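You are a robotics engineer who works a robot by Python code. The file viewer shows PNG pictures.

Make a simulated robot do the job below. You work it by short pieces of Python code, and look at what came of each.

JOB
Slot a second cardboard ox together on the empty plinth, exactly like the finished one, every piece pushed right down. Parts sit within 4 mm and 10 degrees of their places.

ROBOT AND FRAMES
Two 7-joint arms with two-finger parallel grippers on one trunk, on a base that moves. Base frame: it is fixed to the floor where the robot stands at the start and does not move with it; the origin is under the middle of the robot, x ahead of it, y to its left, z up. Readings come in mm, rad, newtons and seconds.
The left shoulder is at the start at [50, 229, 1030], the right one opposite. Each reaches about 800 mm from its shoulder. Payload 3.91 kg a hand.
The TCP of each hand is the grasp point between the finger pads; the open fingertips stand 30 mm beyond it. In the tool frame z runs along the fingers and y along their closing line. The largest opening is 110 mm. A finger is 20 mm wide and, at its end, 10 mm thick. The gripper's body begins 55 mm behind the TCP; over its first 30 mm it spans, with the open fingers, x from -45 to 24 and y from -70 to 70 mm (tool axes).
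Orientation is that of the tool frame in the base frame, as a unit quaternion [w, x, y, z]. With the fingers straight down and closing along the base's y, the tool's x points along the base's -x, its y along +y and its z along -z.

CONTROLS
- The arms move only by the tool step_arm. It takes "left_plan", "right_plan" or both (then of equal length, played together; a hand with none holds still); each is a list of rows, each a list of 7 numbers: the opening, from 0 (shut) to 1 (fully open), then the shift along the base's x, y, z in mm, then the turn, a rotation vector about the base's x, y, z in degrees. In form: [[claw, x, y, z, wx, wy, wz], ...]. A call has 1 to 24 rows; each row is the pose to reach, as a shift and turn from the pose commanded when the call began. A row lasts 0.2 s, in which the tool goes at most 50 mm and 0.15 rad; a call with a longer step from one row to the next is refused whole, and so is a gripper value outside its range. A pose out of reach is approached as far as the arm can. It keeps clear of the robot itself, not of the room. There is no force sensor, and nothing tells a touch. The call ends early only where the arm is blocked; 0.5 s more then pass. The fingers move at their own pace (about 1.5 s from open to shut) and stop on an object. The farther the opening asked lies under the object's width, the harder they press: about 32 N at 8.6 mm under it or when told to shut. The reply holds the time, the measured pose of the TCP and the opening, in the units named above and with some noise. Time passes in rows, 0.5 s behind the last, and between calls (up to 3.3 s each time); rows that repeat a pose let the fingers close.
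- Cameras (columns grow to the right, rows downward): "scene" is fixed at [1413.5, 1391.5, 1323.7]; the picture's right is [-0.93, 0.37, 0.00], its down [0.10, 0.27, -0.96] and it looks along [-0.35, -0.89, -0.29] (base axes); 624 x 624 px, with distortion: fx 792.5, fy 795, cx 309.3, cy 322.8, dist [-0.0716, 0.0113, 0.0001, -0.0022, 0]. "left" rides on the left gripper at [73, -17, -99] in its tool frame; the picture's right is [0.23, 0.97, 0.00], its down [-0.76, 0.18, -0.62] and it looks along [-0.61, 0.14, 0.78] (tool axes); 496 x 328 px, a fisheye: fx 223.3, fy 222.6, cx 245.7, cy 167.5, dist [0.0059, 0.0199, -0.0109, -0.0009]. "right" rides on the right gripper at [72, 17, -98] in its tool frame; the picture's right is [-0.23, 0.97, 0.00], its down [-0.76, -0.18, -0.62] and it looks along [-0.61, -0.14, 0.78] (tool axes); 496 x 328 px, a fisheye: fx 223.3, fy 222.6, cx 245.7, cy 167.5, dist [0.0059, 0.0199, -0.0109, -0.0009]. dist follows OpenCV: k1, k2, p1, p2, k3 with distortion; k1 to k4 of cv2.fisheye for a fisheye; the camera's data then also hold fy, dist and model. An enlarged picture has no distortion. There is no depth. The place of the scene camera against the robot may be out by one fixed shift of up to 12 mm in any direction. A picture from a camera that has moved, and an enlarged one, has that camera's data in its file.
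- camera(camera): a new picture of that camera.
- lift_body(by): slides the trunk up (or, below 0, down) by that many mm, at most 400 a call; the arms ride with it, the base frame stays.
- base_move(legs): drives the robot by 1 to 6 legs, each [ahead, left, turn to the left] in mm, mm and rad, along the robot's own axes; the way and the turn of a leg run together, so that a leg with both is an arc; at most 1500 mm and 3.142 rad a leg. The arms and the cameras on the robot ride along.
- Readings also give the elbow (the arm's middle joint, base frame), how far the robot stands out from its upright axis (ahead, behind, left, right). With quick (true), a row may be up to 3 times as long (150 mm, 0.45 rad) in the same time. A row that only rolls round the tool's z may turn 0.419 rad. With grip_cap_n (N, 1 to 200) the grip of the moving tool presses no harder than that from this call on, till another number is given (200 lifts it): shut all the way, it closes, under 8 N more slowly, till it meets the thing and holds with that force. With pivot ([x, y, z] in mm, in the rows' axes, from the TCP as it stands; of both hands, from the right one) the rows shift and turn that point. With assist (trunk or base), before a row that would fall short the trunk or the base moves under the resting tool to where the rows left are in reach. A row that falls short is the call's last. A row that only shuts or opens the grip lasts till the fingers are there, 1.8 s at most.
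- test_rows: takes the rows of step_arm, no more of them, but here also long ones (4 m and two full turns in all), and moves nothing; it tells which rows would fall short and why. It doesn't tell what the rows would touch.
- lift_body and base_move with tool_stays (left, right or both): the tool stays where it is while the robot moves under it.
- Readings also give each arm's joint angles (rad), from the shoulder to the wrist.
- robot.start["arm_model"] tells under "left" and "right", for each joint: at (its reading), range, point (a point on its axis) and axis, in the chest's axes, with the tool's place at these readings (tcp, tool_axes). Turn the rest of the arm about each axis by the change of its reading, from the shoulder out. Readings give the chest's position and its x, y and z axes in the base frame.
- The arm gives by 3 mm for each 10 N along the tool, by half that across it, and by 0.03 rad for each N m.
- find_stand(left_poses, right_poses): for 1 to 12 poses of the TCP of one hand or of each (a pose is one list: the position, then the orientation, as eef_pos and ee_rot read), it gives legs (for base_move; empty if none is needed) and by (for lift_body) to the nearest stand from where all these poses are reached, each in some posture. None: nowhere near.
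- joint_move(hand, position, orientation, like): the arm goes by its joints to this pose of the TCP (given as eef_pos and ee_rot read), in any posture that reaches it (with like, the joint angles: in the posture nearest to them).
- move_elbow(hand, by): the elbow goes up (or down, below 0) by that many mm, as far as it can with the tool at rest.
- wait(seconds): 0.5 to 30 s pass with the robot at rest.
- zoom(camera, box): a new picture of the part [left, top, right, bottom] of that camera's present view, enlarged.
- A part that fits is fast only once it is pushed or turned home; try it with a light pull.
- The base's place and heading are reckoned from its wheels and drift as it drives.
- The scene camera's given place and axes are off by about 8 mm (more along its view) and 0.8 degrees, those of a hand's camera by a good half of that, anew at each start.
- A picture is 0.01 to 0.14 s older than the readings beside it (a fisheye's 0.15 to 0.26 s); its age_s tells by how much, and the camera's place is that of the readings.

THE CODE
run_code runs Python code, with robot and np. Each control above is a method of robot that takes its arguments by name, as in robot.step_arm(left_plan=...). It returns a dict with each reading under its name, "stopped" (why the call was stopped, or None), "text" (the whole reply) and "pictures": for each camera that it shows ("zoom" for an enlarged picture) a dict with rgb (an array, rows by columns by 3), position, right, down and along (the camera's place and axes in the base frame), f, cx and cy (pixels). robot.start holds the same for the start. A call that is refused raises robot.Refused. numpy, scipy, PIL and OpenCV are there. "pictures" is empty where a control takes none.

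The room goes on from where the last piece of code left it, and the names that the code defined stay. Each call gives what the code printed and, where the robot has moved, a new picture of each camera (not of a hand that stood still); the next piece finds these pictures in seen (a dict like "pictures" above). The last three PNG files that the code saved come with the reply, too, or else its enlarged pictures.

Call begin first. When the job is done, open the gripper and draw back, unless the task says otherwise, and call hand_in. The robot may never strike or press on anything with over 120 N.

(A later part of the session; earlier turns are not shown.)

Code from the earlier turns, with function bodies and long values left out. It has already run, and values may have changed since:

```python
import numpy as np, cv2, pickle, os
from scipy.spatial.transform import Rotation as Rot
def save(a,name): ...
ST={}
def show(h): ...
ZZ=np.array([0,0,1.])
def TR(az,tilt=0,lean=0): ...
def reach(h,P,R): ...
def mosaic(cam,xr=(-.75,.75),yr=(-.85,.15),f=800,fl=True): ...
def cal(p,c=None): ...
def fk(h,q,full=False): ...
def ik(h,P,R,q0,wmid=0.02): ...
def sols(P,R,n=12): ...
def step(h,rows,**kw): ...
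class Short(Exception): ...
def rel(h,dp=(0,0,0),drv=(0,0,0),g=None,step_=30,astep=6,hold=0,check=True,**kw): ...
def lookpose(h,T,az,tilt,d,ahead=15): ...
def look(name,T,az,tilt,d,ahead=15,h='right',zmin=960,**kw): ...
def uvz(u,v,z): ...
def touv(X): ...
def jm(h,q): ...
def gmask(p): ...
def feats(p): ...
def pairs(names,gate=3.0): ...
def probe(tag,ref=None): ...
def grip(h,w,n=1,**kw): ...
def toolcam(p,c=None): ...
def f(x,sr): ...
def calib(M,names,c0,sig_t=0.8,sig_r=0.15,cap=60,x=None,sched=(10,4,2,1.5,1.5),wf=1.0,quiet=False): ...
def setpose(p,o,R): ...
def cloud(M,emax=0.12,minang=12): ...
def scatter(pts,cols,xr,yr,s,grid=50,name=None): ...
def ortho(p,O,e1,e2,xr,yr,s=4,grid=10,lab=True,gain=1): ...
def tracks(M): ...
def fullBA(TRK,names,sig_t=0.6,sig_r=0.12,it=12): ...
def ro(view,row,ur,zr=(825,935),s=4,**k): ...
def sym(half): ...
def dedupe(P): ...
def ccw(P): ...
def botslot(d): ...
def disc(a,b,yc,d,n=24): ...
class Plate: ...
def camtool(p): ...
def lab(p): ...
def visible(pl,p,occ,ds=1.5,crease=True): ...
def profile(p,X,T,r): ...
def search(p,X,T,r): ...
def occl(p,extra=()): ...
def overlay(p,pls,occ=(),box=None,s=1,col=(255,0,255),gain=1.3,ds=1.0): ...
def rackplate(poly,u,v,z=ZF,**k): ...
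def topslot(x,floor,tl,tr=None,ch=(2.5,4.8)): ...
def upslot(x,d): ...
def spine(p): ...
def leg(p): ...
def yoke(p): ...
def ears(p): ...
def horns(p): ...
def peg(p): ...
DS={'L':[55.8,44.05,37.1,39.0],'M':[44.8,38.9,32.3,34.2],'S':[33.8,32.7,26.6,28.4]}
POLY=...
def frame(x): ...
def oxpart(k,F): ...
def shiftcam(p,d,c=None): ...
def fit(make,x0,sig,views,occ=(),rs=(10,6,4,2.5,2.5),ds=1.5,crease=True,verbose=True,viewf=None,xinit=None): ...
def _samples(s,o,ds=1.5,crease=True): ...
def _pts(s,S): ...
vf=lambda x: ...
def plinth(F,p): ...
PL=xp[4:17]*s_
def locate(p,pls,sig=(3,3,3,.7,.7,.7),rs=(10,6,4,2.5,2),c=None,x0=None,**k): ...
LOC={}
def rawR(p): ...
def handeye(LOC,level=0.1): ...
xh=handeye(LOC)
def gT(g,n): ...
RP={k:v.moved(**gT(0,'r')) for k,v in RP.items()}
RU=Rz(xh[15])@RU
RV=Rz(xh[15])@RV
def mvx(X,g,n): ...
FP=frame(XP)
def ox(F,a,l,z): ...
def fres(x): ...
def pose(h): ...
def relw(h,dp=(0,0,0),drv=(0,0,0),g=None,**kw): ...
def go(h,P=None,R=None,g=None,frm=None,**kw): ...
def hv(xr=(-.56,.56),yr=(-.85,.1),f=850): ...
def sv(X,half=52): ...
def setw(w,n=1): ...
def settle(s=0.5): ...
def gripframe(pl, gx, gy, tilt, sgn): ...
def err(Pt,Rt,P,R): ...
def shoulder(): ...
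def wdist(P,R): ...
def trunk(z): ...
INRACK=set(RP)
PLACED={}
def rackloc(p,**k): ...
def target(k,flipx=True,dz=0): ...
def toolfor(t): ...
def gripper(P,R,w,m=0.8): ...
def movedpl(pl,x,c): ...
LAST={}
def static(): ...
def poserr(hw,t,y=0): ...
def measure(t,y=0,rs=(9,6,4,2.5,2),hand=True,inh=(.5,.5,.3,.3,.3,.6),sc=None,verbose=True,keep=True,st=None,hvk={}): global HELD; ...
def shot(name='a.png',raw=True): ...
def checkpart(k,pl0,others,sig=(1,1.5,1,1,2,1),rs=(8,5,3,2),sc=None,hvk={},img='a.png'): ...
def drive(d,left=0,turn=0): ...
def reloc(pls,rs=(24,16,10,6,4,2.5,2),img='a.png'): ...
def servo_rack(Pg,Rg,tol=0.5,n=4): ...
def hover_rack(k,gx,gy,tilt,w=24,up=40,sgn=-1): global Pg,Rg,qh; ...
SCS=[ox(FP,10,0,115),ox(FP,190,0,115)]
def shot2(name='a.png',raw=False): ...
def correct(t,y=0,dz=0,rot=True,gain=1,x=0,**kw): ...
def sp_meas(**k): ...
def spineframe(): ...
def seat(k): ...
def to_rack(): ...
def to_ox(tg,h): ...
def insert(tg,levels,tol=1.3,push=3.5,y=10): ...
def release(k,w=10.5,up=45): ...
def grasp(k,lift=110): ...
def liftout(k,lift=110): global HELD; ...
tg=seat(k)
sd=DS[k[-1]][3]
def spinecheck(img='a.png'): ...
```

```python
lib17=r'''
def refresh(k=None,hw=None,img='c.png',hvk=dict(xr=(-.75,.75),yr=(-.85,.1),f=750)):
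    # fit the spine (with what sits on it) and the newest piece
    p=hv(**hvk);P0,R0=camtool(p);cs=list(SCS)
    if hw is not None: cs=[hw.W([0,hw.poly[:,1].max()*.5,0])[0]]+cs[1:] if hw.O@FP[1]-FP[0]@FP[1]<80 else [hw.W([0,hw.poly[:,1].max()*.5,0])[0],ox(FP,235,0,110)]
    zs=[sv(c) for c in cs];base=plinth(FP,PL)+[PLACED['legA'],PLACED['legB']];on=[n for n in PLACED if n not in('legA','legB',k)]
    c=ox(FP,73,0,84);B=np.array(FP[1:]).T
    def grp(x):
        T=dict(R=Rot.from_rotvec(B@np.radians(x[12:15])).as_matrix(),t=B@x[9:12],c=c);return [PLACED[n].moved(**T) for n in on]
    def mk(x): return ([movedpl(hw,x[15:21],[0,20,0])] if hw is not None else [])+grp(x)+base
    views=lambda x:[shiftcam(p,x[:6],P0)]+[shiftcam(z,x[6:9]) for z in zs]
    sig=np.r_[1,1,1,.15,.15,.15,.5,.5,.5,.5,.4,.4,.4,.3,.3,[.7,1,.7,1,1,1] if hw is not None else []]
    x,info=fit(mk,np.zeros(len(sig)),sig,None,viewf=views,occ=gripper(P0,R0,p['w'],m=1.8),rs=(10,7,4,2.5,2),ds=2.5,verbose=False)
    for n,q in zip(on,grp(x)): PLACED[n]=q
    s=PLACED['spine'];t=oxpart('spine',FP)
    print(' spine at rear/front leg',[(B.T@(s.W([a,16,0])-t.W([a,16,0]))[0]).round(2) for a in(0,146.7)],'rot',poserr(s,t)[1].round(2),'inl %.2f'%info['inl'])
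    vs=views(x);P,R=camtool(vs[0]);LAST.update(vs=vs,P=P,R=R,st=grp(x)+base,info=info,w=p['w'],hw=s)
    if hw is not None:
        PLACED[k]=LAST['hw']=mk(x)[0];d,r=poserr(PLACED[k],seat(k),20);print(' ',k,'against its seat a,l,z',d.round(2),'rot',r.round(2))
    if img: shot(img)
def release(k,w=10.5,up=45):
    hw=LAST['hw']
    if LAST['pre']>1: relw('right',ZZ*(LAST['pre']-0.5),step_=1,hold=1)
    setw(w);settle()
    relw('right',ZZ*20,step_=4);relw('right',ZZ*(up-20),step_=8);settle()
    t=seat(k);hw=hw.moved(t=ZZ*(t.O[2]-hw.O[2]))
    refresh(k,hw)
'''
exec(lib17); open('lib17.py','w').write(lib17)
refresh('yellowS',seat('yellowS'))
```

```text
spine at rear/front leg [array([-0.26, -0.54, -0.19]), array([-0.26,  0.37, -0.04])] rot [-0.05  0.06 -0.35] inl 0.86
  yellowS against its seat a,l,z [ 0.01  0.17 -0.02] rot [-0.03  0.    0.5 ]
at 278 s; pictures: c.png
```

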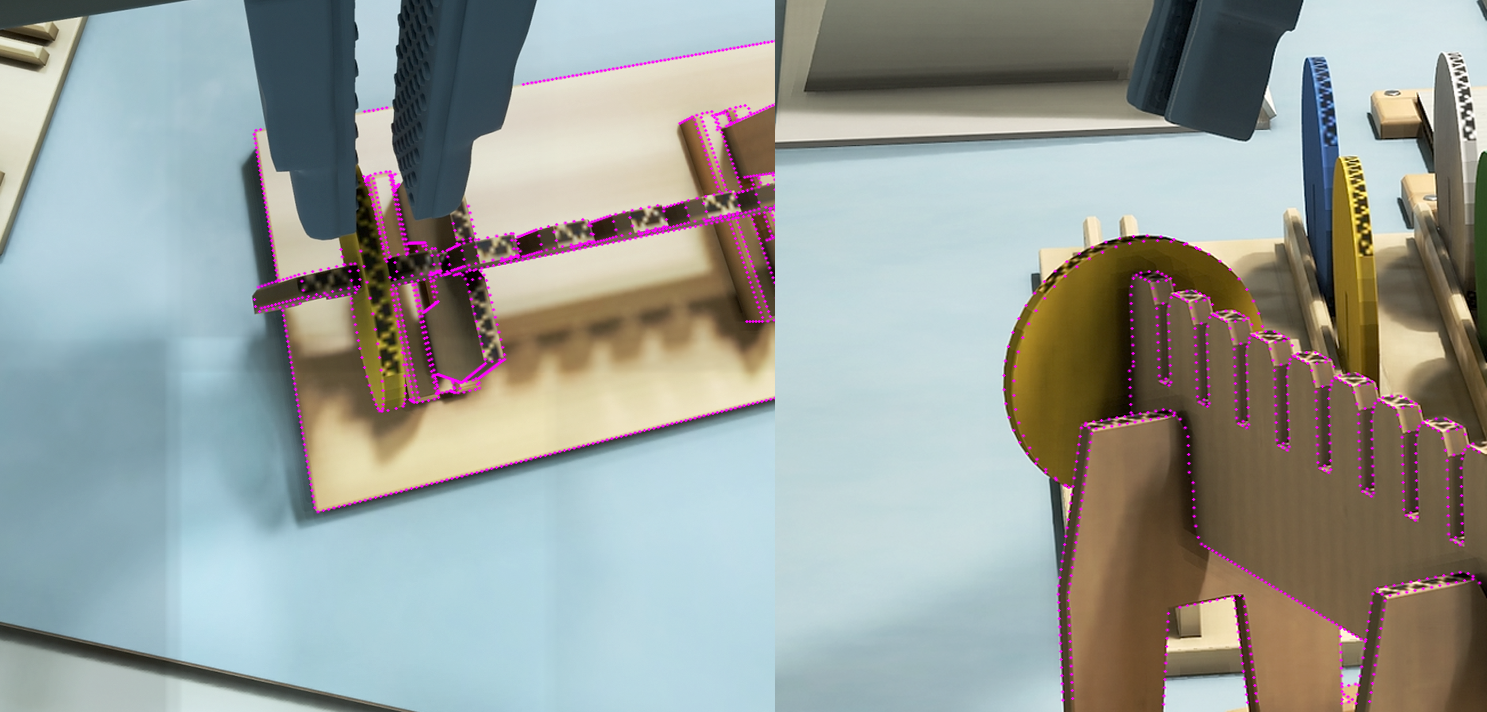

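```python
def fetch(k,gx=16,gy=None,tilt=-20,lift=120):
    to_rack()
    hover_rack(k,gx,POLY[k][:,1].max()-19 if gy is None else gy,tilt)
    grasp(k,lift)
def dodisc(k,push):
    global tg
    fetch(k); tg=seat(k); sd=DS[k[-1]][3]
    to_ox(tg,24+sd+6)
    d=insert(tg,[sd+3,17,4],push=push); shot('b.png')
    assert d[2]<1.2
    release(k); show('right')
dodisc('whiteM',0.3)
```

```text
hover err [-0.7  0.7  0.3] [-0.32 -0.05 -0.12] inl 0.82 wd 429
 rack err uvz [ 1.27 -0.05 -0.61] rot [ 0.22  0.31 -0.09] n 343 med 0.53 inl 0.80 loc [-0.1 -0.3  0.2  0.  -0.1  0.1]
 rack err uvz [-0.09 -0.    0.3 ] rot [ 0.15 -0.11 -0.09] n 314 med 0.33 inl 0.85 loc [-0.1 -0.2  0.5 -0.1 -0.1  0.1]
 width 4.7
 gripped; piece moved [-0.01  0.01  0.03  0.19 -0.14 -0.  ] inl 0.86
 wd 516 zt 1104
 piece a,l,z [ -0.36   2.96 102.36] rot [-0.24  0.03  0.31] | tool [ 0.78 -0.15 -1.79  0.05  0.19  0.04] inhand [-0.01  0.35 -0.09 -0.03  0.15 -0.11] sc [ 0.02  0.04 -0.24] n 1837 med 0.31 inl 0.85
 piece a,l,z [ 0.77 -1.22 64.83] rot [-0.12  0.13 -0.23] | tool [ 1.33 -0.07 -0.44  0.1   0.14  0.07] inhand [-0.22 -0.21  0.03 -0.04 -0.01  0.1 ] sc [-0.04 -0.32 -0.35] n 1901 med 0.29 inl 0.88
 piece a,l,z [-0.42 -0.36 36.24] rot [ 0.19  0.15 -0.16] | tool [ 0.98  0.02 -0.28  0.09  0.34  0.12] inhand [ 0.24 -0.12  0.01 -0.02  0.07  0.09] sc [ 0.31 -0.54 -0.5 ] n 1792 med 0.37 inl 0.80
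 piece a,l,z [-0.19 -0.6  18.4 ] rot [-0.41  0.13 -0.23] | tool [-0.12 -0.01 -0.26  0.12 -0.07  0.05] inhand [-0.72 -0.37  0.02 -0.03 -0.08 -0.2 ] sc [ 0.36  0.01 -0.48] n 1603 med 0.44 inl 0.83
 piece a,l,z [-0.04  0.12  4.14] rot [ 0.08  0.1  -0.22] | tool [ 0.3   0.37 -0.9   0.04  0.1   0.16] inhand [0.51 0.21 0.04 0.01 0.02 0.29] sc [-0.07 -0.4  -0.29] n 1836 med 0.28 inl 0.89
 piece a,l,z [ 0.35 -0.24 -0.14] rot [ 0.11  0.08 -0.22] | tool [ 0.48  0.19 -0.69 -0.04  0.29  0.05] inhand [0.12 0.1  0.02 0.05 0.02 0.08] sc [ 0.09 -0.56 -0.35] n 1874 med 0.37 inl 0.86
 spine at rear/front leg [array([-0.14, -0.5 , -0.31]), array([-0.14,  0.49, -0.12])] rot [-0.03  0.07 -0.39] inl 0.87
  whiteM against its seat a,l,z [ 0.35 -0.24 -0.04] rot [ 0.28 -0.05 -0.38]
right [1088.691  167.413 1043.9  ] x [0.92  0.19  0.342] y [ 0.202 -0.979  0.001] z [ 0.335  0.068 -0.94 ] w 11.1 q [ 0.52  2.09 -1.11  1.26 -1.11  0.94  0.44] elb [773.0, 10.7, 1304.5] chest [276.2, 121.5, 1181.4] t 317.6
at 318 s; pictures: scene, right, a.png, b.png, c.png
```

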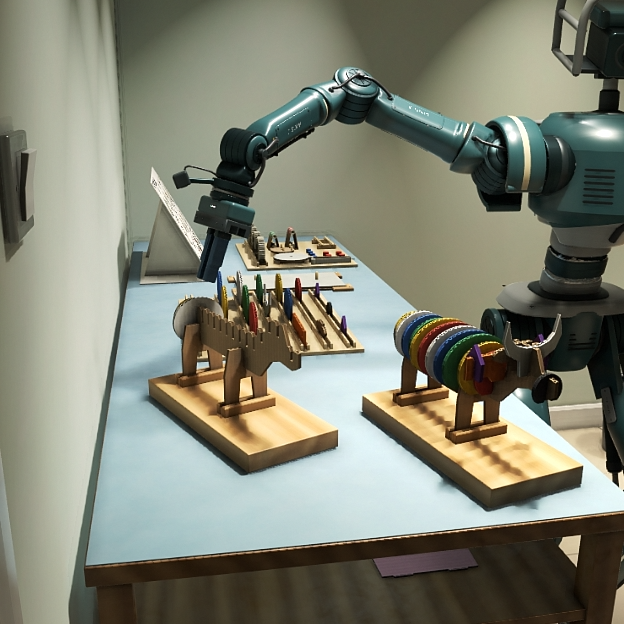

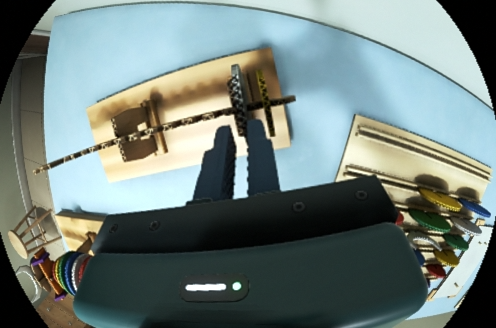

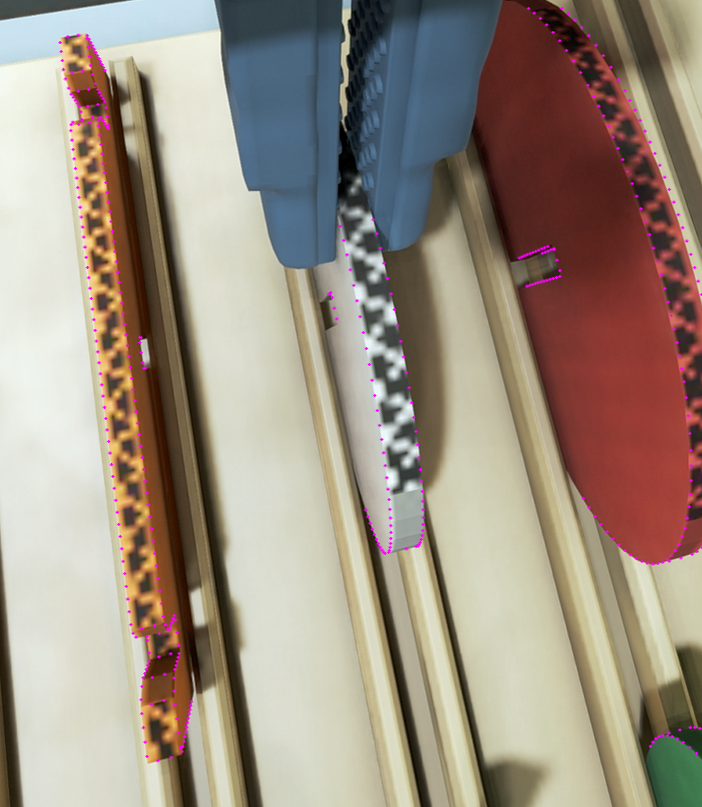

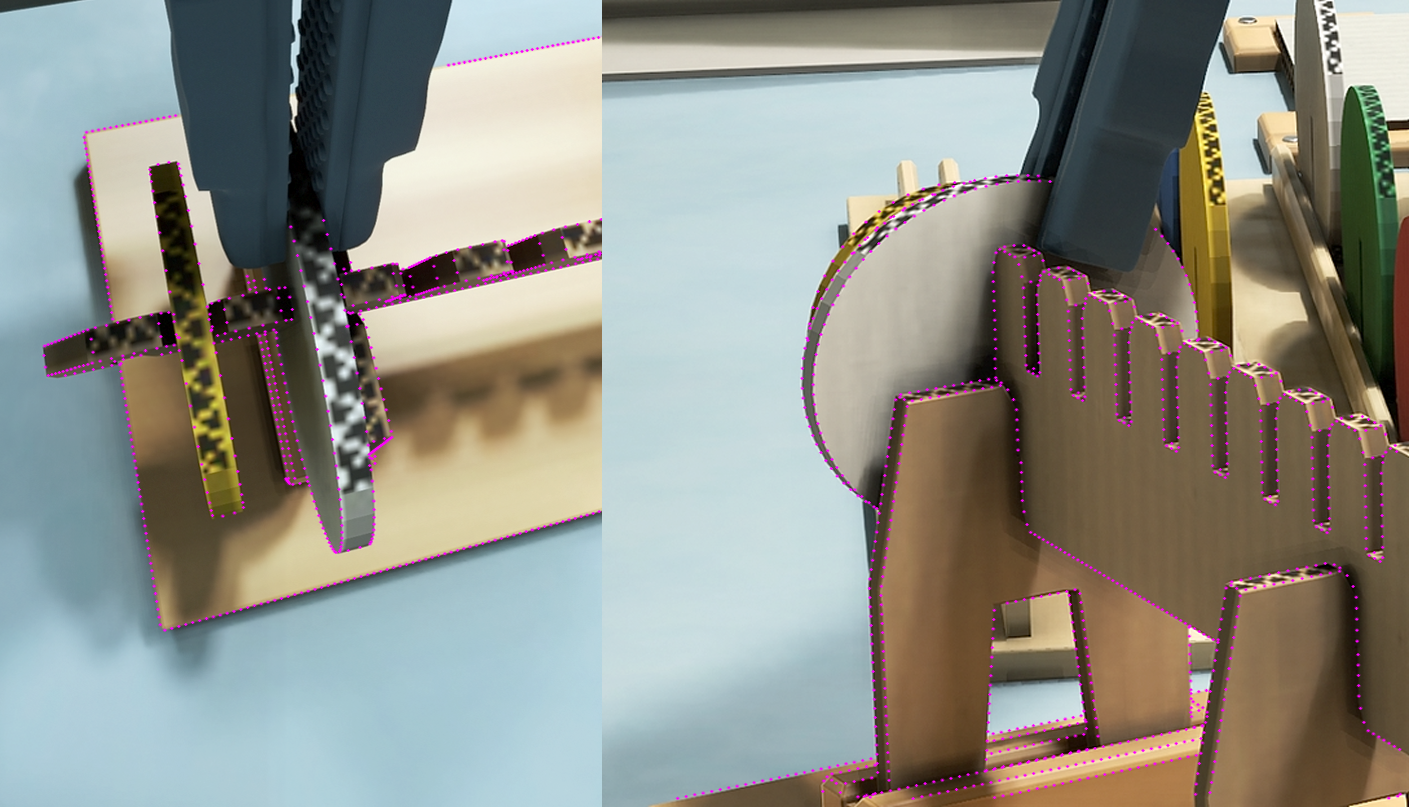

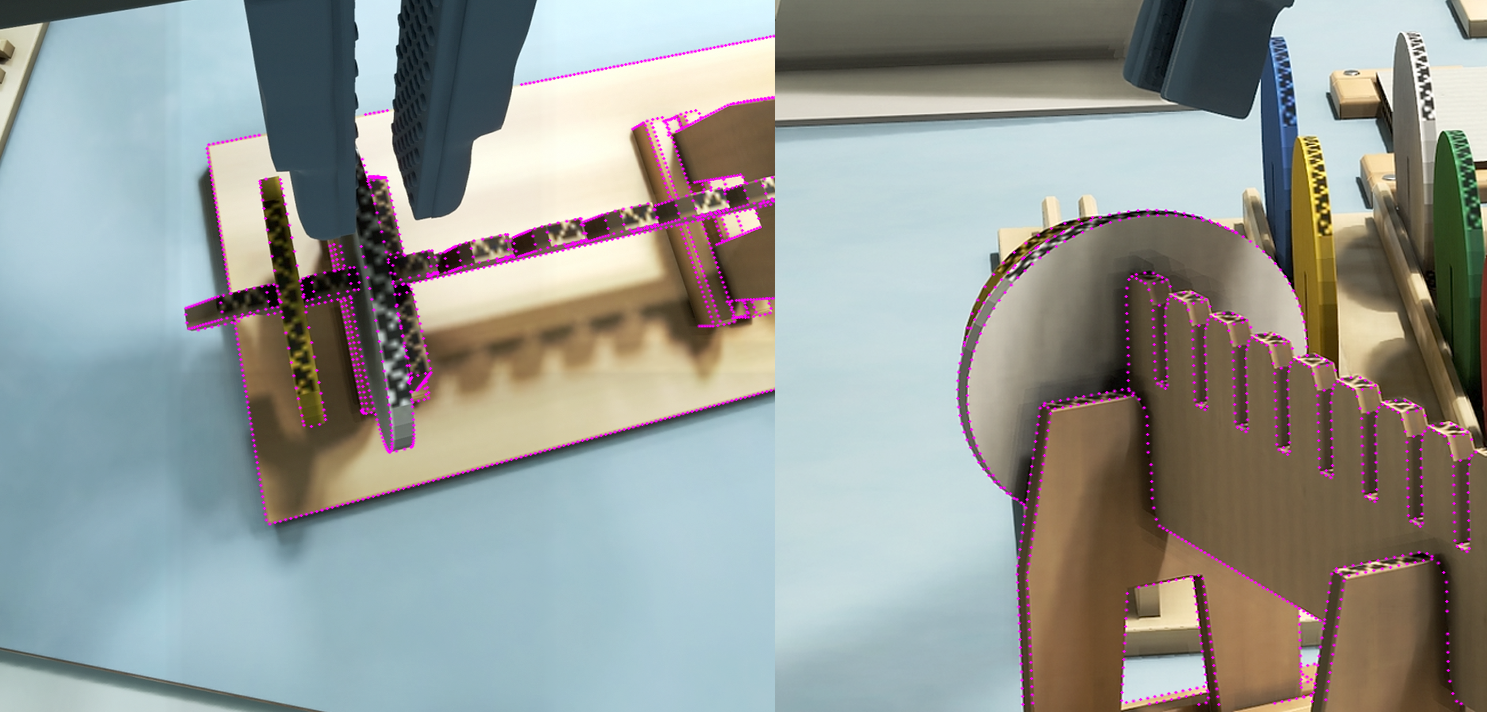

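```python
dodisc('blueM',2.0)
```

```text
hover err [-1.8 -0.2  4.1] [-0.29 -0.33 -0.27] inl 0.87 wd 407
 rack err uvz [ 0.81 -1.08 -1.  ] rot [-0.12  0.09 -0.29] n 229 med 0.37 inl 0.82 loc [-0.1  0.7 -0.6 -0.   0.1  0.2]
 rack err uvz [ 0.17 -1.29 -0.2 ] rot [ 0.22 -0.04 -0.01] n 228 med 0.35 inl 0.85 loc [ 1.2 -0.3  0.9 -0.   0.   0.2]
 rack err uvz [-0.01  0.26 -0.18] rot [ 0.28 -0.09  0.01] n 235 med 0.31 inl 0.90 loc [ 0.5 -0.1 -0.6 -0.   0.   0.1]
 width 4.8
 gripped; piece moved [-0.07  0.   -0.23 -0.13  0.02 -0.01] inl 0.86
 wd 514 zt 1104
 piece a,l,z [ -0.55  -1.41 102.93] rot [0.08 0.03 0.32] | tool [ 0.46  1.23 -1.31  0.02  0.07  0.06] inhand [-0.19  0.1  -0.06  0.1  -0.12  0.12] sc [-0.05 -0.2  -0.16] n 2267 med 0.38 inl 0.83
 piece a,l,z [ 1.1  -0.23 63.4 ] rot [ 0.11  0.03 -0.22] | tool [ 1.15  0.6  -0.71  0.11  0.12  0.11] inhand [-0.27 -0.12 -0.01  0.02  0.01  0.04] sc [-0.03 -0.25 -0.23] n 2410 med 0.33 inl 0.85
 piece a,l,z [ 0.11  0.08 37.57] rot [ 0.08  0.04 -0.19] | tool [ 1.07 -1.06 -0.71 -0.03  0.12 -0.04] inhand [ 0.11  0.08  0.01 -0.02 -0.02 -0.04] sc [-0.05 -0.55 -0.21] n 2259 med 0.31 inl 0.87
 piece a,l,z [-0.13 -0.37 17.27] rot [ 0.27  0.05 -0.1 ] | tool [ 0.45  0.62 -1.38 -0.05  0.39  0.12] inhand [ 0.23 -0.06  0.   -0.    0.05  0.04] sc [ 0.2  -0.34 -0.33] n 2124 med 0.34 inl 0.85
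 piece a,l,z [-0.24  0.35  3.89] rot [-0.37 -0.05 -0.26] | tool [ 0.39 -0.03 -0.79 -0.11 -0.17  0.08] inhand [-0.74 -0.26  0.01 -0.01 -0.08 -0.16] sc [-0.12 -0.62 -0.33] n 2139 med 0.40 inl 0.81
 piece a,l,z [-0.06  0.08 -0.22] rot [-0.44  0.04 -0.3 ] | tool [-0.35  0.41 -1.24  0.03 -0.22  0.1 ] inhand [-0.09  0.06  0.02 -0.01 -0.03  0.14] sc [-0.02 -0.63 -0.29] n 2178 med 0.43 inl 0.80
 spine at rear/front leg [array([ 0.01, -0.5 , -0.38]), array([ 0.  ,  0.13, -0.14])] rot [-0.04  0.09 -0.25] inl 0.85
  blueM against its seat a,l,z [ 0.07 -0.25  0.03] rot [-0.19  0.14 -0.1 ]
right [1083.692  186.914 1045.4  ] x [0.919 0.185 0.347] y [ 0.199 -0.98  -0.005] z [ 0.339  0.074 -0.938] w 11.3 q [ 0.45  2.09 -1.06  1.29 -1.11  0.92  0.48] elb [773.0, 21.1, 1308.1] chest [276.5, 122.3, 1178.7] t 360.8
at 361 s; pictures: scene, right, a.png, b.png, c.png
```

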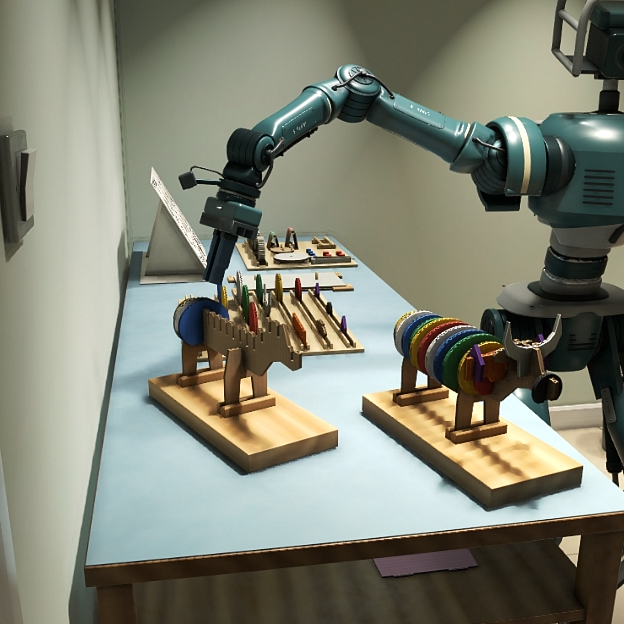

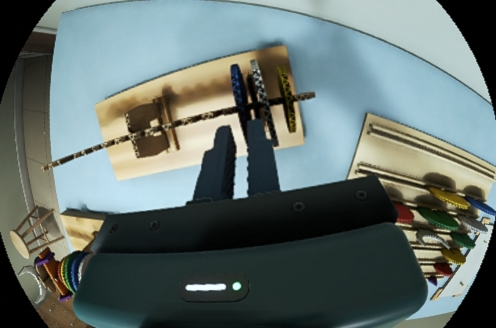

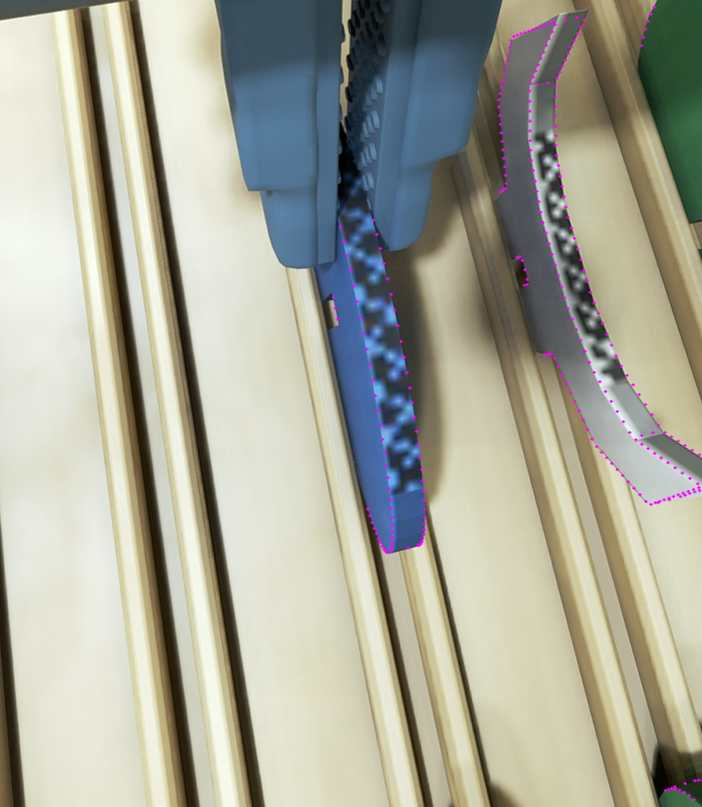

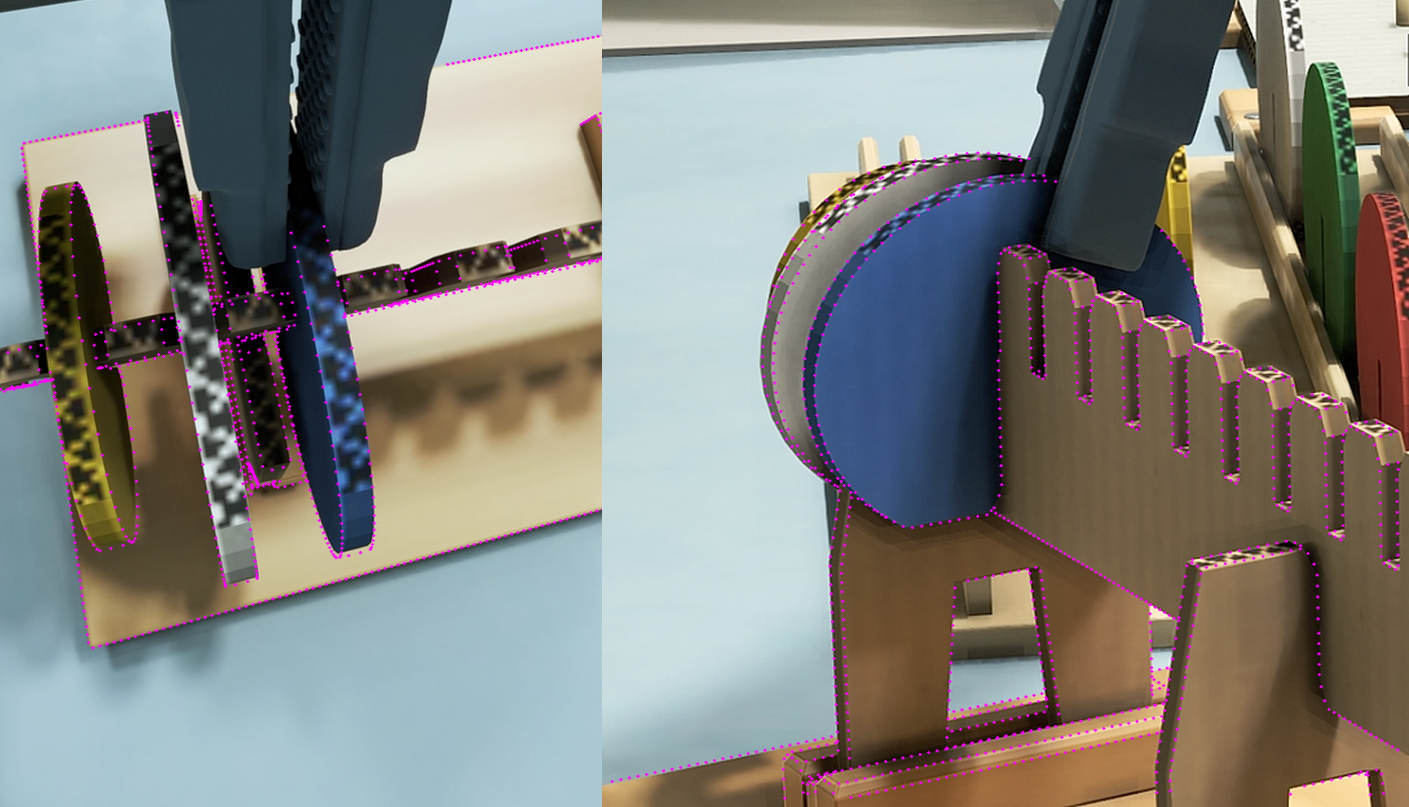

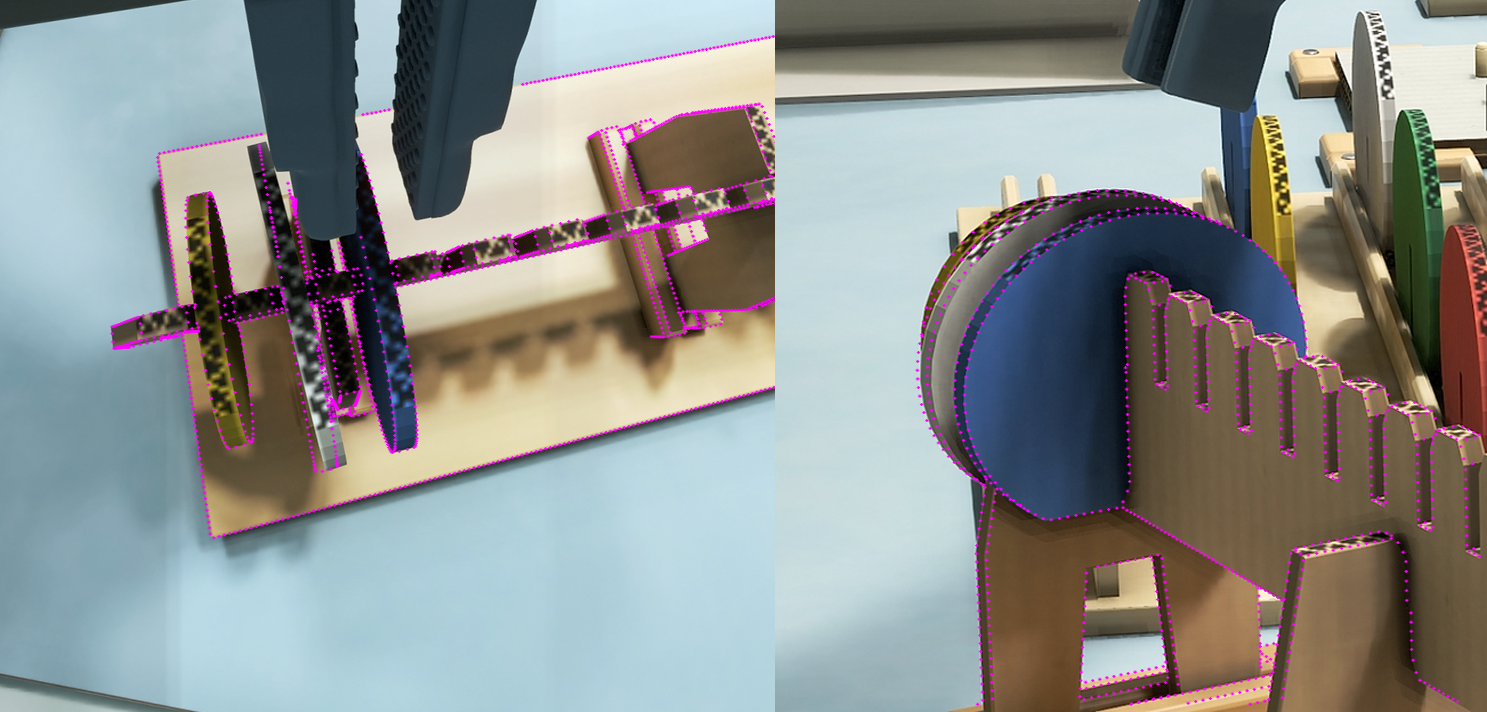

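```python
lib18=r'''
def refit_parts(ks,views,occ=(),yaws=(0,-2.5,2.5,-5,5)):
    base=plinth(FP,PL)
    for k in ks:
        oth=base+[v for n,v in PLACED.items() if n!=k]+list(occ);best=None
        for y0 in yaws:
            x,info=fit(lambda x:[movedpl(PLACED[k],x,[0,25,0])],np.zeros(6),[.3,.5,.3,.7,4,.5],views,occ=oth,rs=(7,4,2.5,2),ds=1.5,verbose=False,xinit=[0,0,0,0,y0,0])
            sc=info['inl']*info['n']/max(info['N'],1)
            if best is None or sc>best[2]+0.01: best=(x,info,sc)
            if y0==0 and sc>0.8 and abs(x[4])<0.6: break
        PLACED[k]=movedpl(PLACED[k],best[0],[0,25,0]);d,r=poserr(PLACED[k],seat(k),20)
        print('  ',k,'a,l,z',d.round(2),'rot',r.round(2),'n %d inl %.2f'%(best[1]['n'],best[1]['inl']))
def release(k,w=8.5,up=45):
    hw=LAST['hw']
    if LAST['pre']>1: relw('right',ZZ*(LAST['pre']-0.5),step_=1,hold=1)
    setw(w);settle();print(' opened to',ST['right_gripper_width'])
    relw('right',ZZ*24,step_=3);relw('right',ZZ*(up-24),step_=8);settle()
    t=seat(k);hw=hw.moved(t=ZZ*(t.O[2]-hw.O[2]))
    prev=[n for n in PLACED if n not in('legA','legB','spine')][-1:]
    refresh(k,hw,img=None)
    refit_parts(prev,LAST['vs'],gripper(LAST['P'],LAST['R'],LAST['w'],m=1.5))
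    LAST['st']=plinth(FP,PL)+[v for n,v in PLACED.items() if n!=k];shot('c.png')
'''
exec(lib18); open('lib18.py','w').write(lib18)
refit_parts(['yellowS','whiteM','blueM'],LAST['vs'],gripper(LAST['P'],LAST['R'],LAST['w'],m=1.5))
# rack rails, as extra landmarks for when few pieces are left
def rails(p):
    u0,u1,g,ro,rh,c,v0,vp,v7,z0=p;out=[]
    for v in [v0+vp*i for i in range(6)]+[v7]:
        for s in (1,-1):
            out.append(Plate(np.array([(g,0),(ro,0),(ro,rh-c*1.5),(ro-c,rh),(g+c,rh),(g,rh-c*1.5)])*[s,1],RV*v+RU*(u0+u1)/2+ZZ*z0,RV,ZZ,t=u1-u0,name='rr',ymin=1))
    return out
T0=gT(0,'r')
RVW=[shiftcam(LOC[n],np.r_[T0['t'],0,0,xh[15]],T0['c']) for n in('r1','r2','r4','r5','r7','r8','r9','r10')]
vs_=[RP[n].O@RV for n in('pegA','yellowS','blueM','whiteM','redL','yellowL','spine')];print(np.round(vs_,2),RP['blueM'].O)
save(np.hstack([ortho(RVW[5],RU*205.5+ZZ*0,RV,ZZ,(880,1080),(815,860),5,grid=5)]),'a.png')
z=sv(RU*205+RV*900+ZZ*835,half=70)
save(ortho(z,RU*205.5,RV,ZZ,(780,1000),(810,860),6,grid=5),'b.png')
```

```text
yellowS a,l,z [0.07 0.28 0.13] rot [-0.03 -0.16  0.1 ] n 205 inl 0.97
   whiteM a,l,z [ 0.14  0.05 -0.06] rot [0.4  0.29 3.62] n 269 inl 0.93
   blueM a,l,z [ 0.06 -0.26  0.  ] rot [-0.16  0.15 -0.06] n 376 inl 0.90
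[ 758.39  804.45  850.35  896.35  942.15  988.25 1057.9 ] [ 834.039 -165.769  829.675]
at 361 s; pictures: a.png, b.png
```

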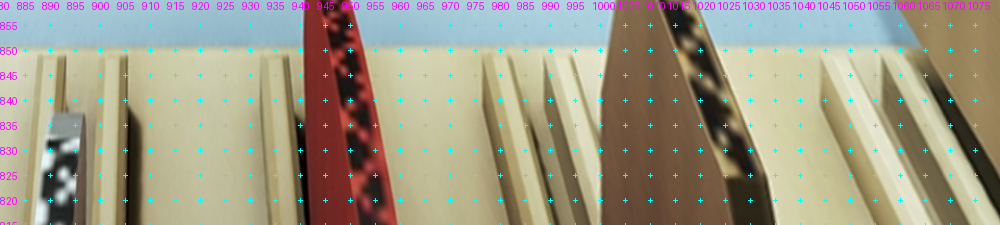

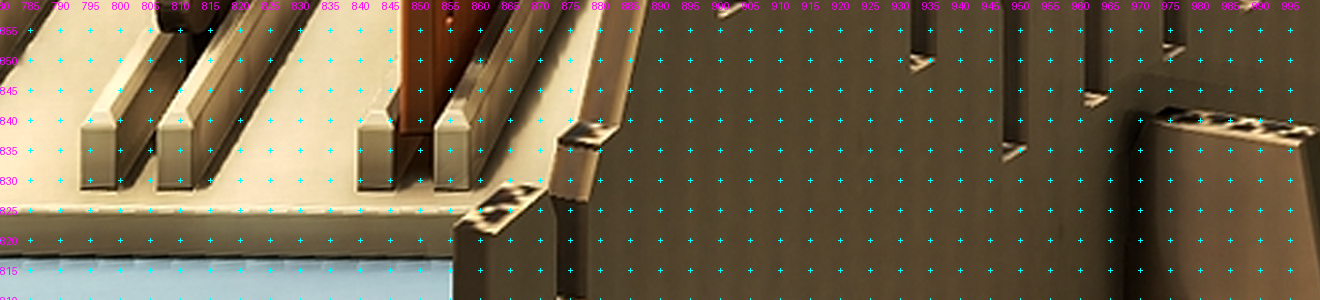

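```python
xr_,_=fit(rails,[-211,208,3.5,9.5,12,1.5,758.4,45.97,1057.9,829.7],[4,4,.3,.3,.5,.3,.3,.05,.3,.5],RVW,occ=list(RP.values()),rs=(10,6,3,2),ds=8)
RAILS=rails(xr_)
save(overlay(RVW[6],RAILS,occ=list(RP.values()),ds=3),'d.png')
def rackloc(p,**k):
    pls=[RP[n] for n in INRACK]
    def run(pls,ds): return locate(p,pls,ds=ds,**{**dict(sig=(1.5,1.5,1.5,.2,.2,.2),rs=(12,8,5,3,2)),**k})
    return run(pls,2.5)
dodisc('greenM',2.0)
```

```text
fit [-211.13  210.25    3.42    9.27   12.6     1.41  758.31   45.91 1057.42  830.3 ] sd [0.19 0.13 0.02 0.02 0.35 0.02 0.03 0.01 0.05 0.35] n 4632/5195 med 0.47 inl 0.82
 hover err [-2.   0.2  1.3] [-0.38  0.02 -0.07] inl 0.81 wd 509
 rack err uvz [-0.98  0.76 -1.75] rot [ 0.08 -0.16 -0.09] n 319 med 0.31 inl 0.88 loc [ 0.7  0.5 -0.1  0.1 -0.  -0. ]
 rack err uvz [-0.16 -0.01 -0.39] rot [ 0.12 -0.15 -0.06] n 317 med 0.30 inl 0.89 loc [ 0.5  0.2  0.   0.  -0.   0. ]
 width 4.8
 gripped; piece moved [-0.04  0.01 -0.01  0.05 -0.1  -0.01] inl 0.91
 wd 512 zt 1104
 piece a,l,z [ -0.56   0.98 103.4 ] rot [0.21 0.19 0.04] | tool [ 0.93 -0.33 -0.9   0.05  0.19  0.16] inhand [-0.01  0.34 -0.06  0.02  0.1   0.15] sc [ 0.07 -0.11 -0.2 ] n 2501 med 0.34 inl 0.85
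 piece a,l,z [ 0.08  0.29 64.63] rot [0.25 0.19 0.03] | tool [ 0.91 -0.6  -1.91  0.05  0.14  0.09] inhand [-0.19 -0.13  0.    0.01  0.01  0.05] sc [ 0.05 -0.49 -0.22] n 2603 med 0.31 inl 0.86
 piece a,l,z [ 0.2  -0.49 36.81] rot [0.27 0.21 0.03] | tool [ 0.55 -0.4  -1.51  0.04  0.15  0.14] inhand [ 0.02 -0.01  0.   -0.03  0.01  0.01] sc [ 0.03 -0.58 -0.25] n 2592 med 0.30 inl 0.86
 piece a,l,z [ 0.36 -0.18 17.36] rot [0.25 0.21 0.07] | tool [ 1.19 -0.23 -1.17  0.09  0.16  0.14] inhand [ 0.11 -0.08 -0.01  0.    0.04 -0.01] sc [ 0.1  -0.53 -0.21] n 2656 med 0.31 inl 0.87
 piece a,l,z [ 0.33 -0.24  4.25] rot [0.19 0.2  0.1 ] | tool [-0.23  0.26 -1.39  0.03  0.15  0.08] inhand [ 0.05  0.02 -0.03  0.    0.03 -0.07] sc [ 0.03 -0.74 -0.29] n 2784 med 0.32 inl 0.86
 piece a,l,z [-0.03  0.27  0.  ] rot [-0.14  0.15  0.03] | tool [ 0.55  0.08 -1.    0.04  0.18  0.04] inhand [-0.01 -0.09 -0.01  0.01  0.04 -0.02] sc [-0.28 -0.79 -0.33] n 2678 med 0.47 inl 0.80
 opened to 7.8
 spine at rear/front leg [array([-0.03, -0.23, -0.37]), array([-0.03,  0.01, -0.13])] rot [-0.07  0.1  -0.09] inl 0.86
  greenM against its seat a,l,z [-0.09  0.04  0.03] rot [-0.07  0.12 -0.04]
   blueM a,l,z [-0.02 -0.15 -0.06] rot [ 0.07 -0.02 -0.01] n 291 inl 0.94
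right [1077.892  207.614 1045.3  ] x [0.917 0.195 0.349] y [ 0.209 -0.978 -0.003] z [ 0.34   0.075 -0.937] w 7.8 q [ 0.41  2.08 -0.98  1.31 -1.15  0.94  0.54] elb [778.1, 27.7, 1308.1] chest [276.4, 120.1, 1176.7] t 403.9
at 404 s; pictures: scene, right, a.png, b.png, c.png
```

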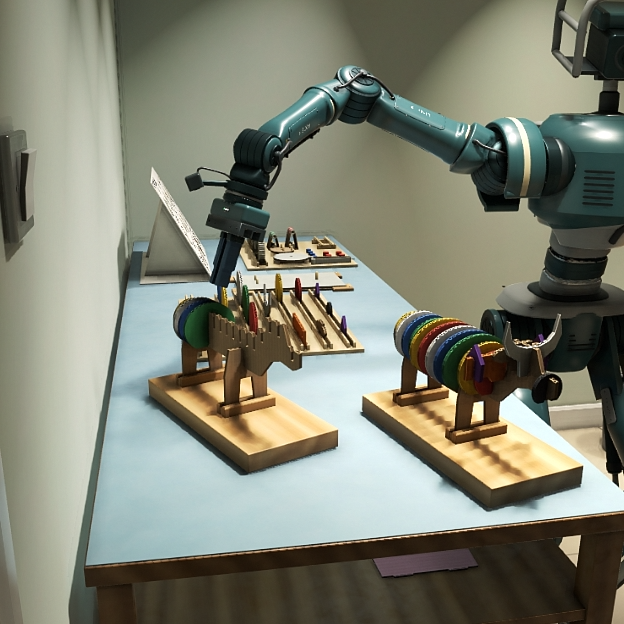

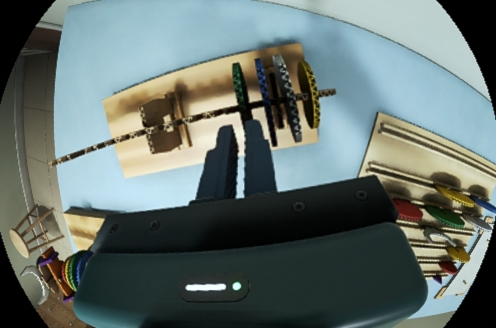

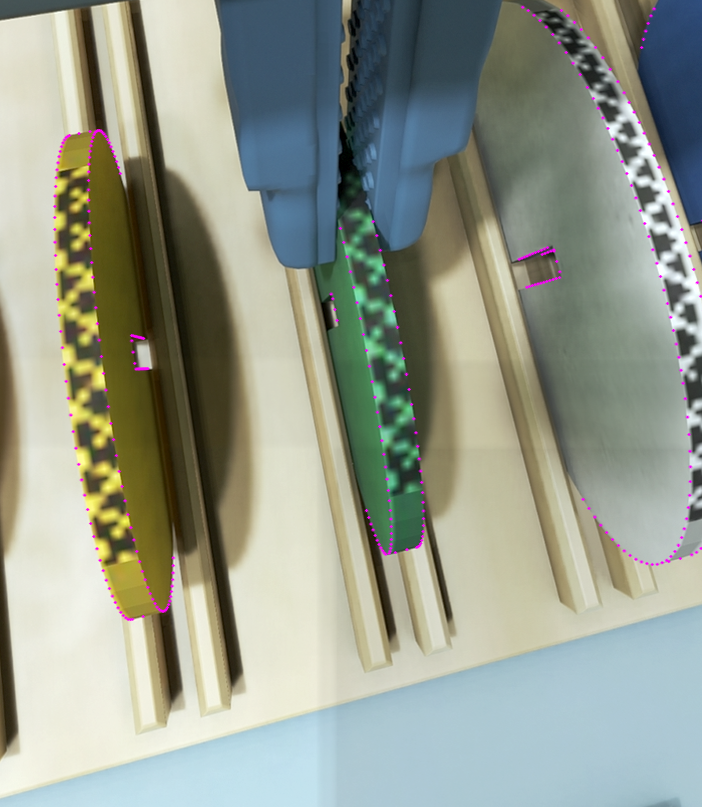

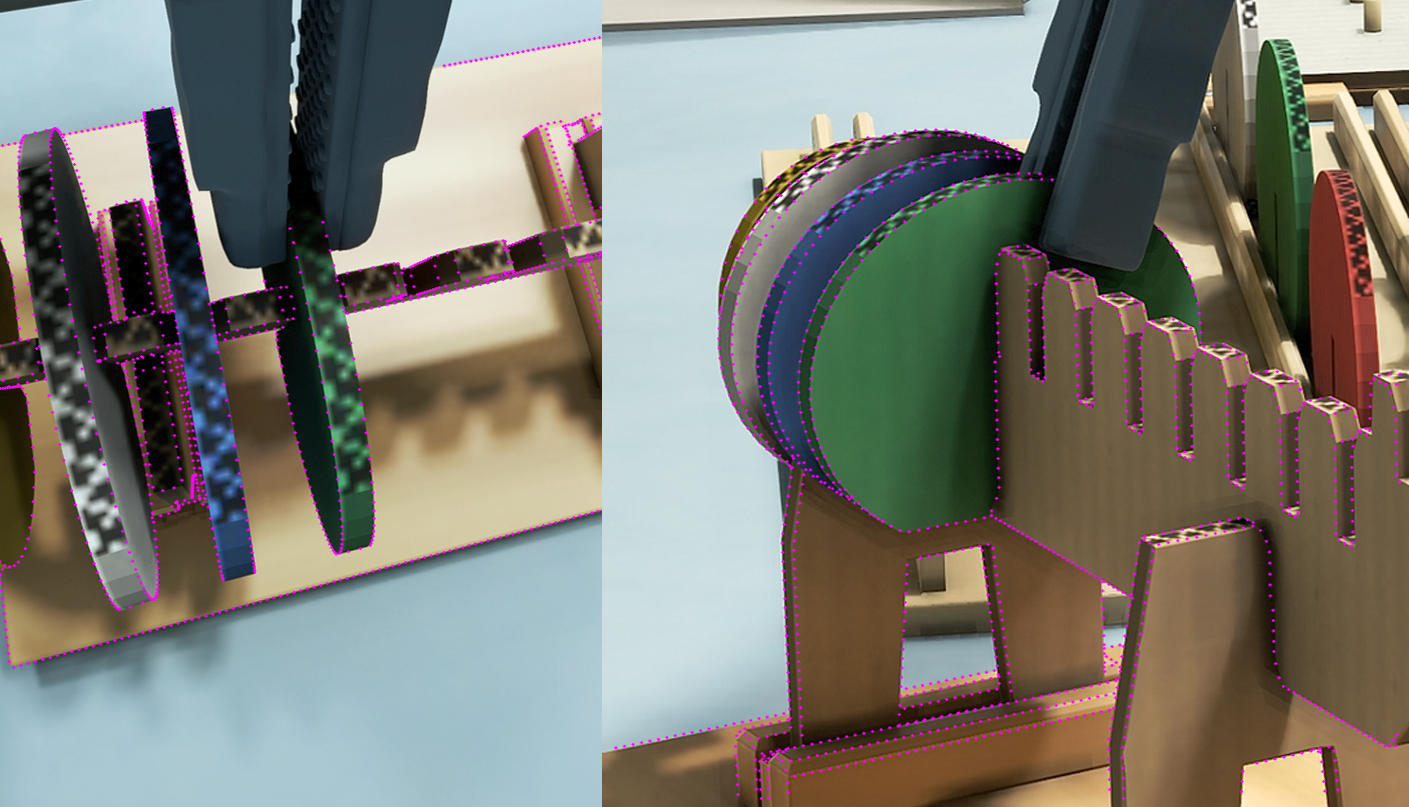

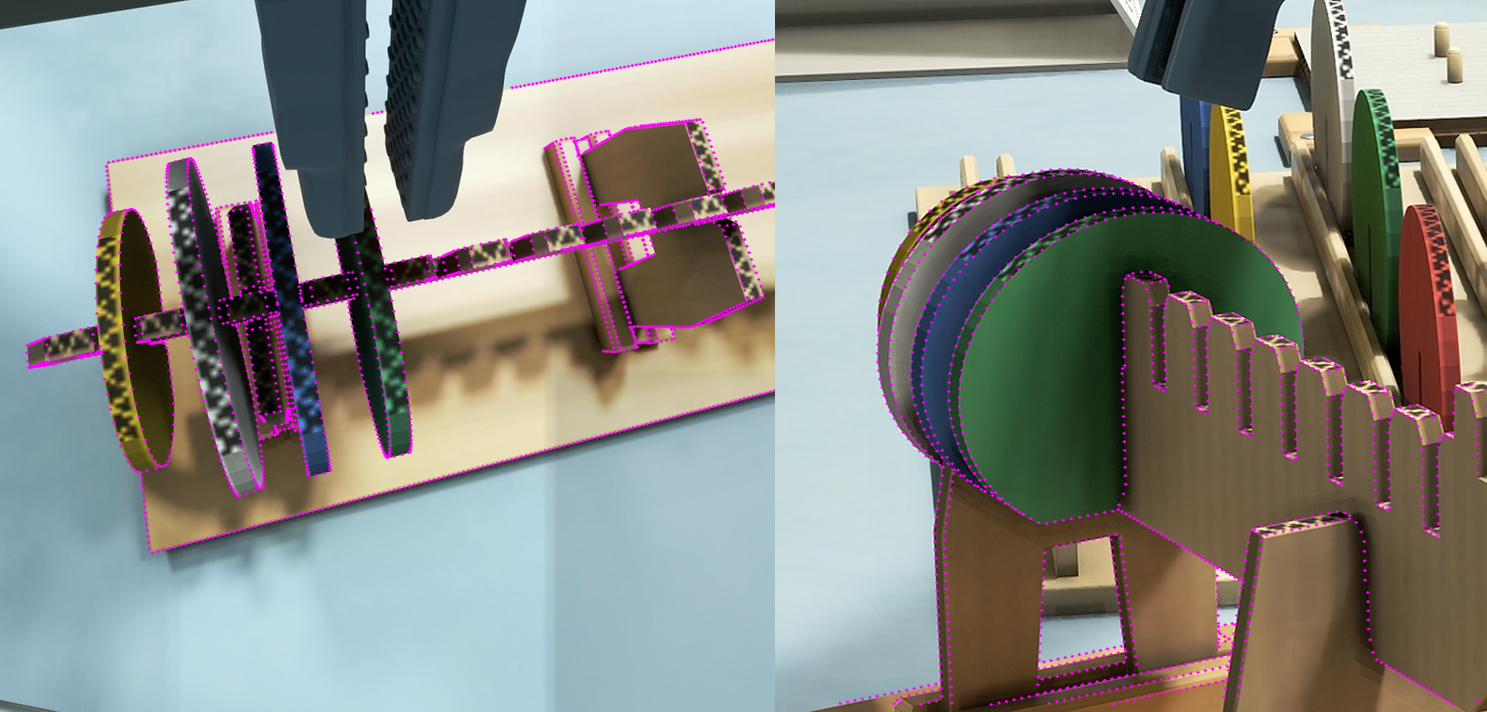

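```python
release.__defaults__=(8.8,45)
dodisc('yellowL',2.0)
```

```text
hover err [-0.4  0.9 -0.3] [-0.1   0.06 -0.15] inl 0.79 wd 533
 rack err uvz [ 0.24  0.26 -1.49] rot [ 0.09 -0.07  0.24] n 348 med 0.45 inl 0.76 loc [0.8 0.5 0.4 0.  0.1 0.1]
 rack err uvz [ 0.15  0.33 -0.4 ] rot [ 0.24 -0.13  0.22] n 351 med 0.43 inl 0.75 loc [ 0.3  0.3  0.4  0.1  0.  -0. ]
 width 4.7
 gripped; piece moved [-0.01  0.   -0.19  0.25 -0.1  -0.  ] inl 0.81
 wd 512 zt 1114
 piece a,l,z [ -0.8   -0.12 108.68] rot [0.04 0.32 0.01] | tool [-0.   -0.24 -1.27  0.02  0.13  0.07] inhand [ 0.05  0.67 -0.14 -0.21 -0.   -0.13] sc [-0.07  0.1  -0.16] n 2768 med 0.37 inl 0.85
 piece a,l,z [ 1.02  0.18 68.84] rot [ 0.39  0.03 -0.01] | tool [-0.45 -0.86 -1.08  0.04  0.19  0.08] inhand [-0.09  0.19 -0.04 -0.05  0.    0.11] sc [-0.11 -0.53 -0.23] n 2853 med 0.33 inl 0.86
 piece a,l,z [ 1.04 -0.24 42.25] rot [0.46 0.03 0.03] | tool [ 1.27 -0.56 -1.05  0.01  0.2   0.02] inhand [ 0.06 -0.1   0.01 -0.02  0.04  0.03] sc [-0.11 -0.95 -0.35] n 2795 med 0.37 inl 0.83
 piece a,l,z [ 0.31  0.39 16.54] rot [ 0.32  0.06 -0.11] | tool [-0.34 -0.81 -0.6   0.11 -0.06 -0.07] inhand [-0.19 -0.2   0.02 -0.01 -0.01  0.09] sc [-0.74 -0.54 -0.31] n 2887 med 0.43 inl 0.82
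 piece a,l,z [-0.27 -0.17  4.08] rot [ 0.58 -0.02 -0.03] | tool [ 0.3   0.13 -0.88 -0.05  0.19  0.04] inhand [ 0.13  0.07 -0.   -0.01  0.   -0.04] sc [-0.24 -1.29 -0.58] n 2887 med 0.43 inl 0.83
 piece a,l,z [ 0.27  0.39 -0.01] rot [ 0.25  0.07 -0.05] | tool [ 0.56  0.26 -0.77  0.02  0.14  0.05] inhand [-0.08 -0.02 -0.01 -0.01  0.    0.03] sc [-0.2  -0.72 -0.31] n 2902 med 0.41 inl 0.84
 opened to 9.4
 spine at rear/front leg [array([-0.32,  0.15, -0.47]), array([-0.32,  0.09, -0.19])] rot [0.04 0.11 0.02] inl 0.86
  yellowL against its seat a,l,z [ 0.27  0.38 -0.03] rot [ 0.05  0.09 -0.17]
   greenM a,l,z [-0.1   0.09  0.06] rot [-0.09  0.01 -0.01] n 197 inl 0.94
right [1076.193  228.414 1048.1  ] x [0.918 0.195 0.345] y [ 0.208 -0.978  0.001] z [ 0.337  0.071 -0.939] w 9.4 q [ 0.41  2.03 -0.9   1.3  -1.23  1.    0.61] elb [782.0, 31.2, 1297.9] chest [276.6, 121.6, 1178.7] t 445.9
at 446 s; pictures: scene, right, a.png, b.png, c.png
```

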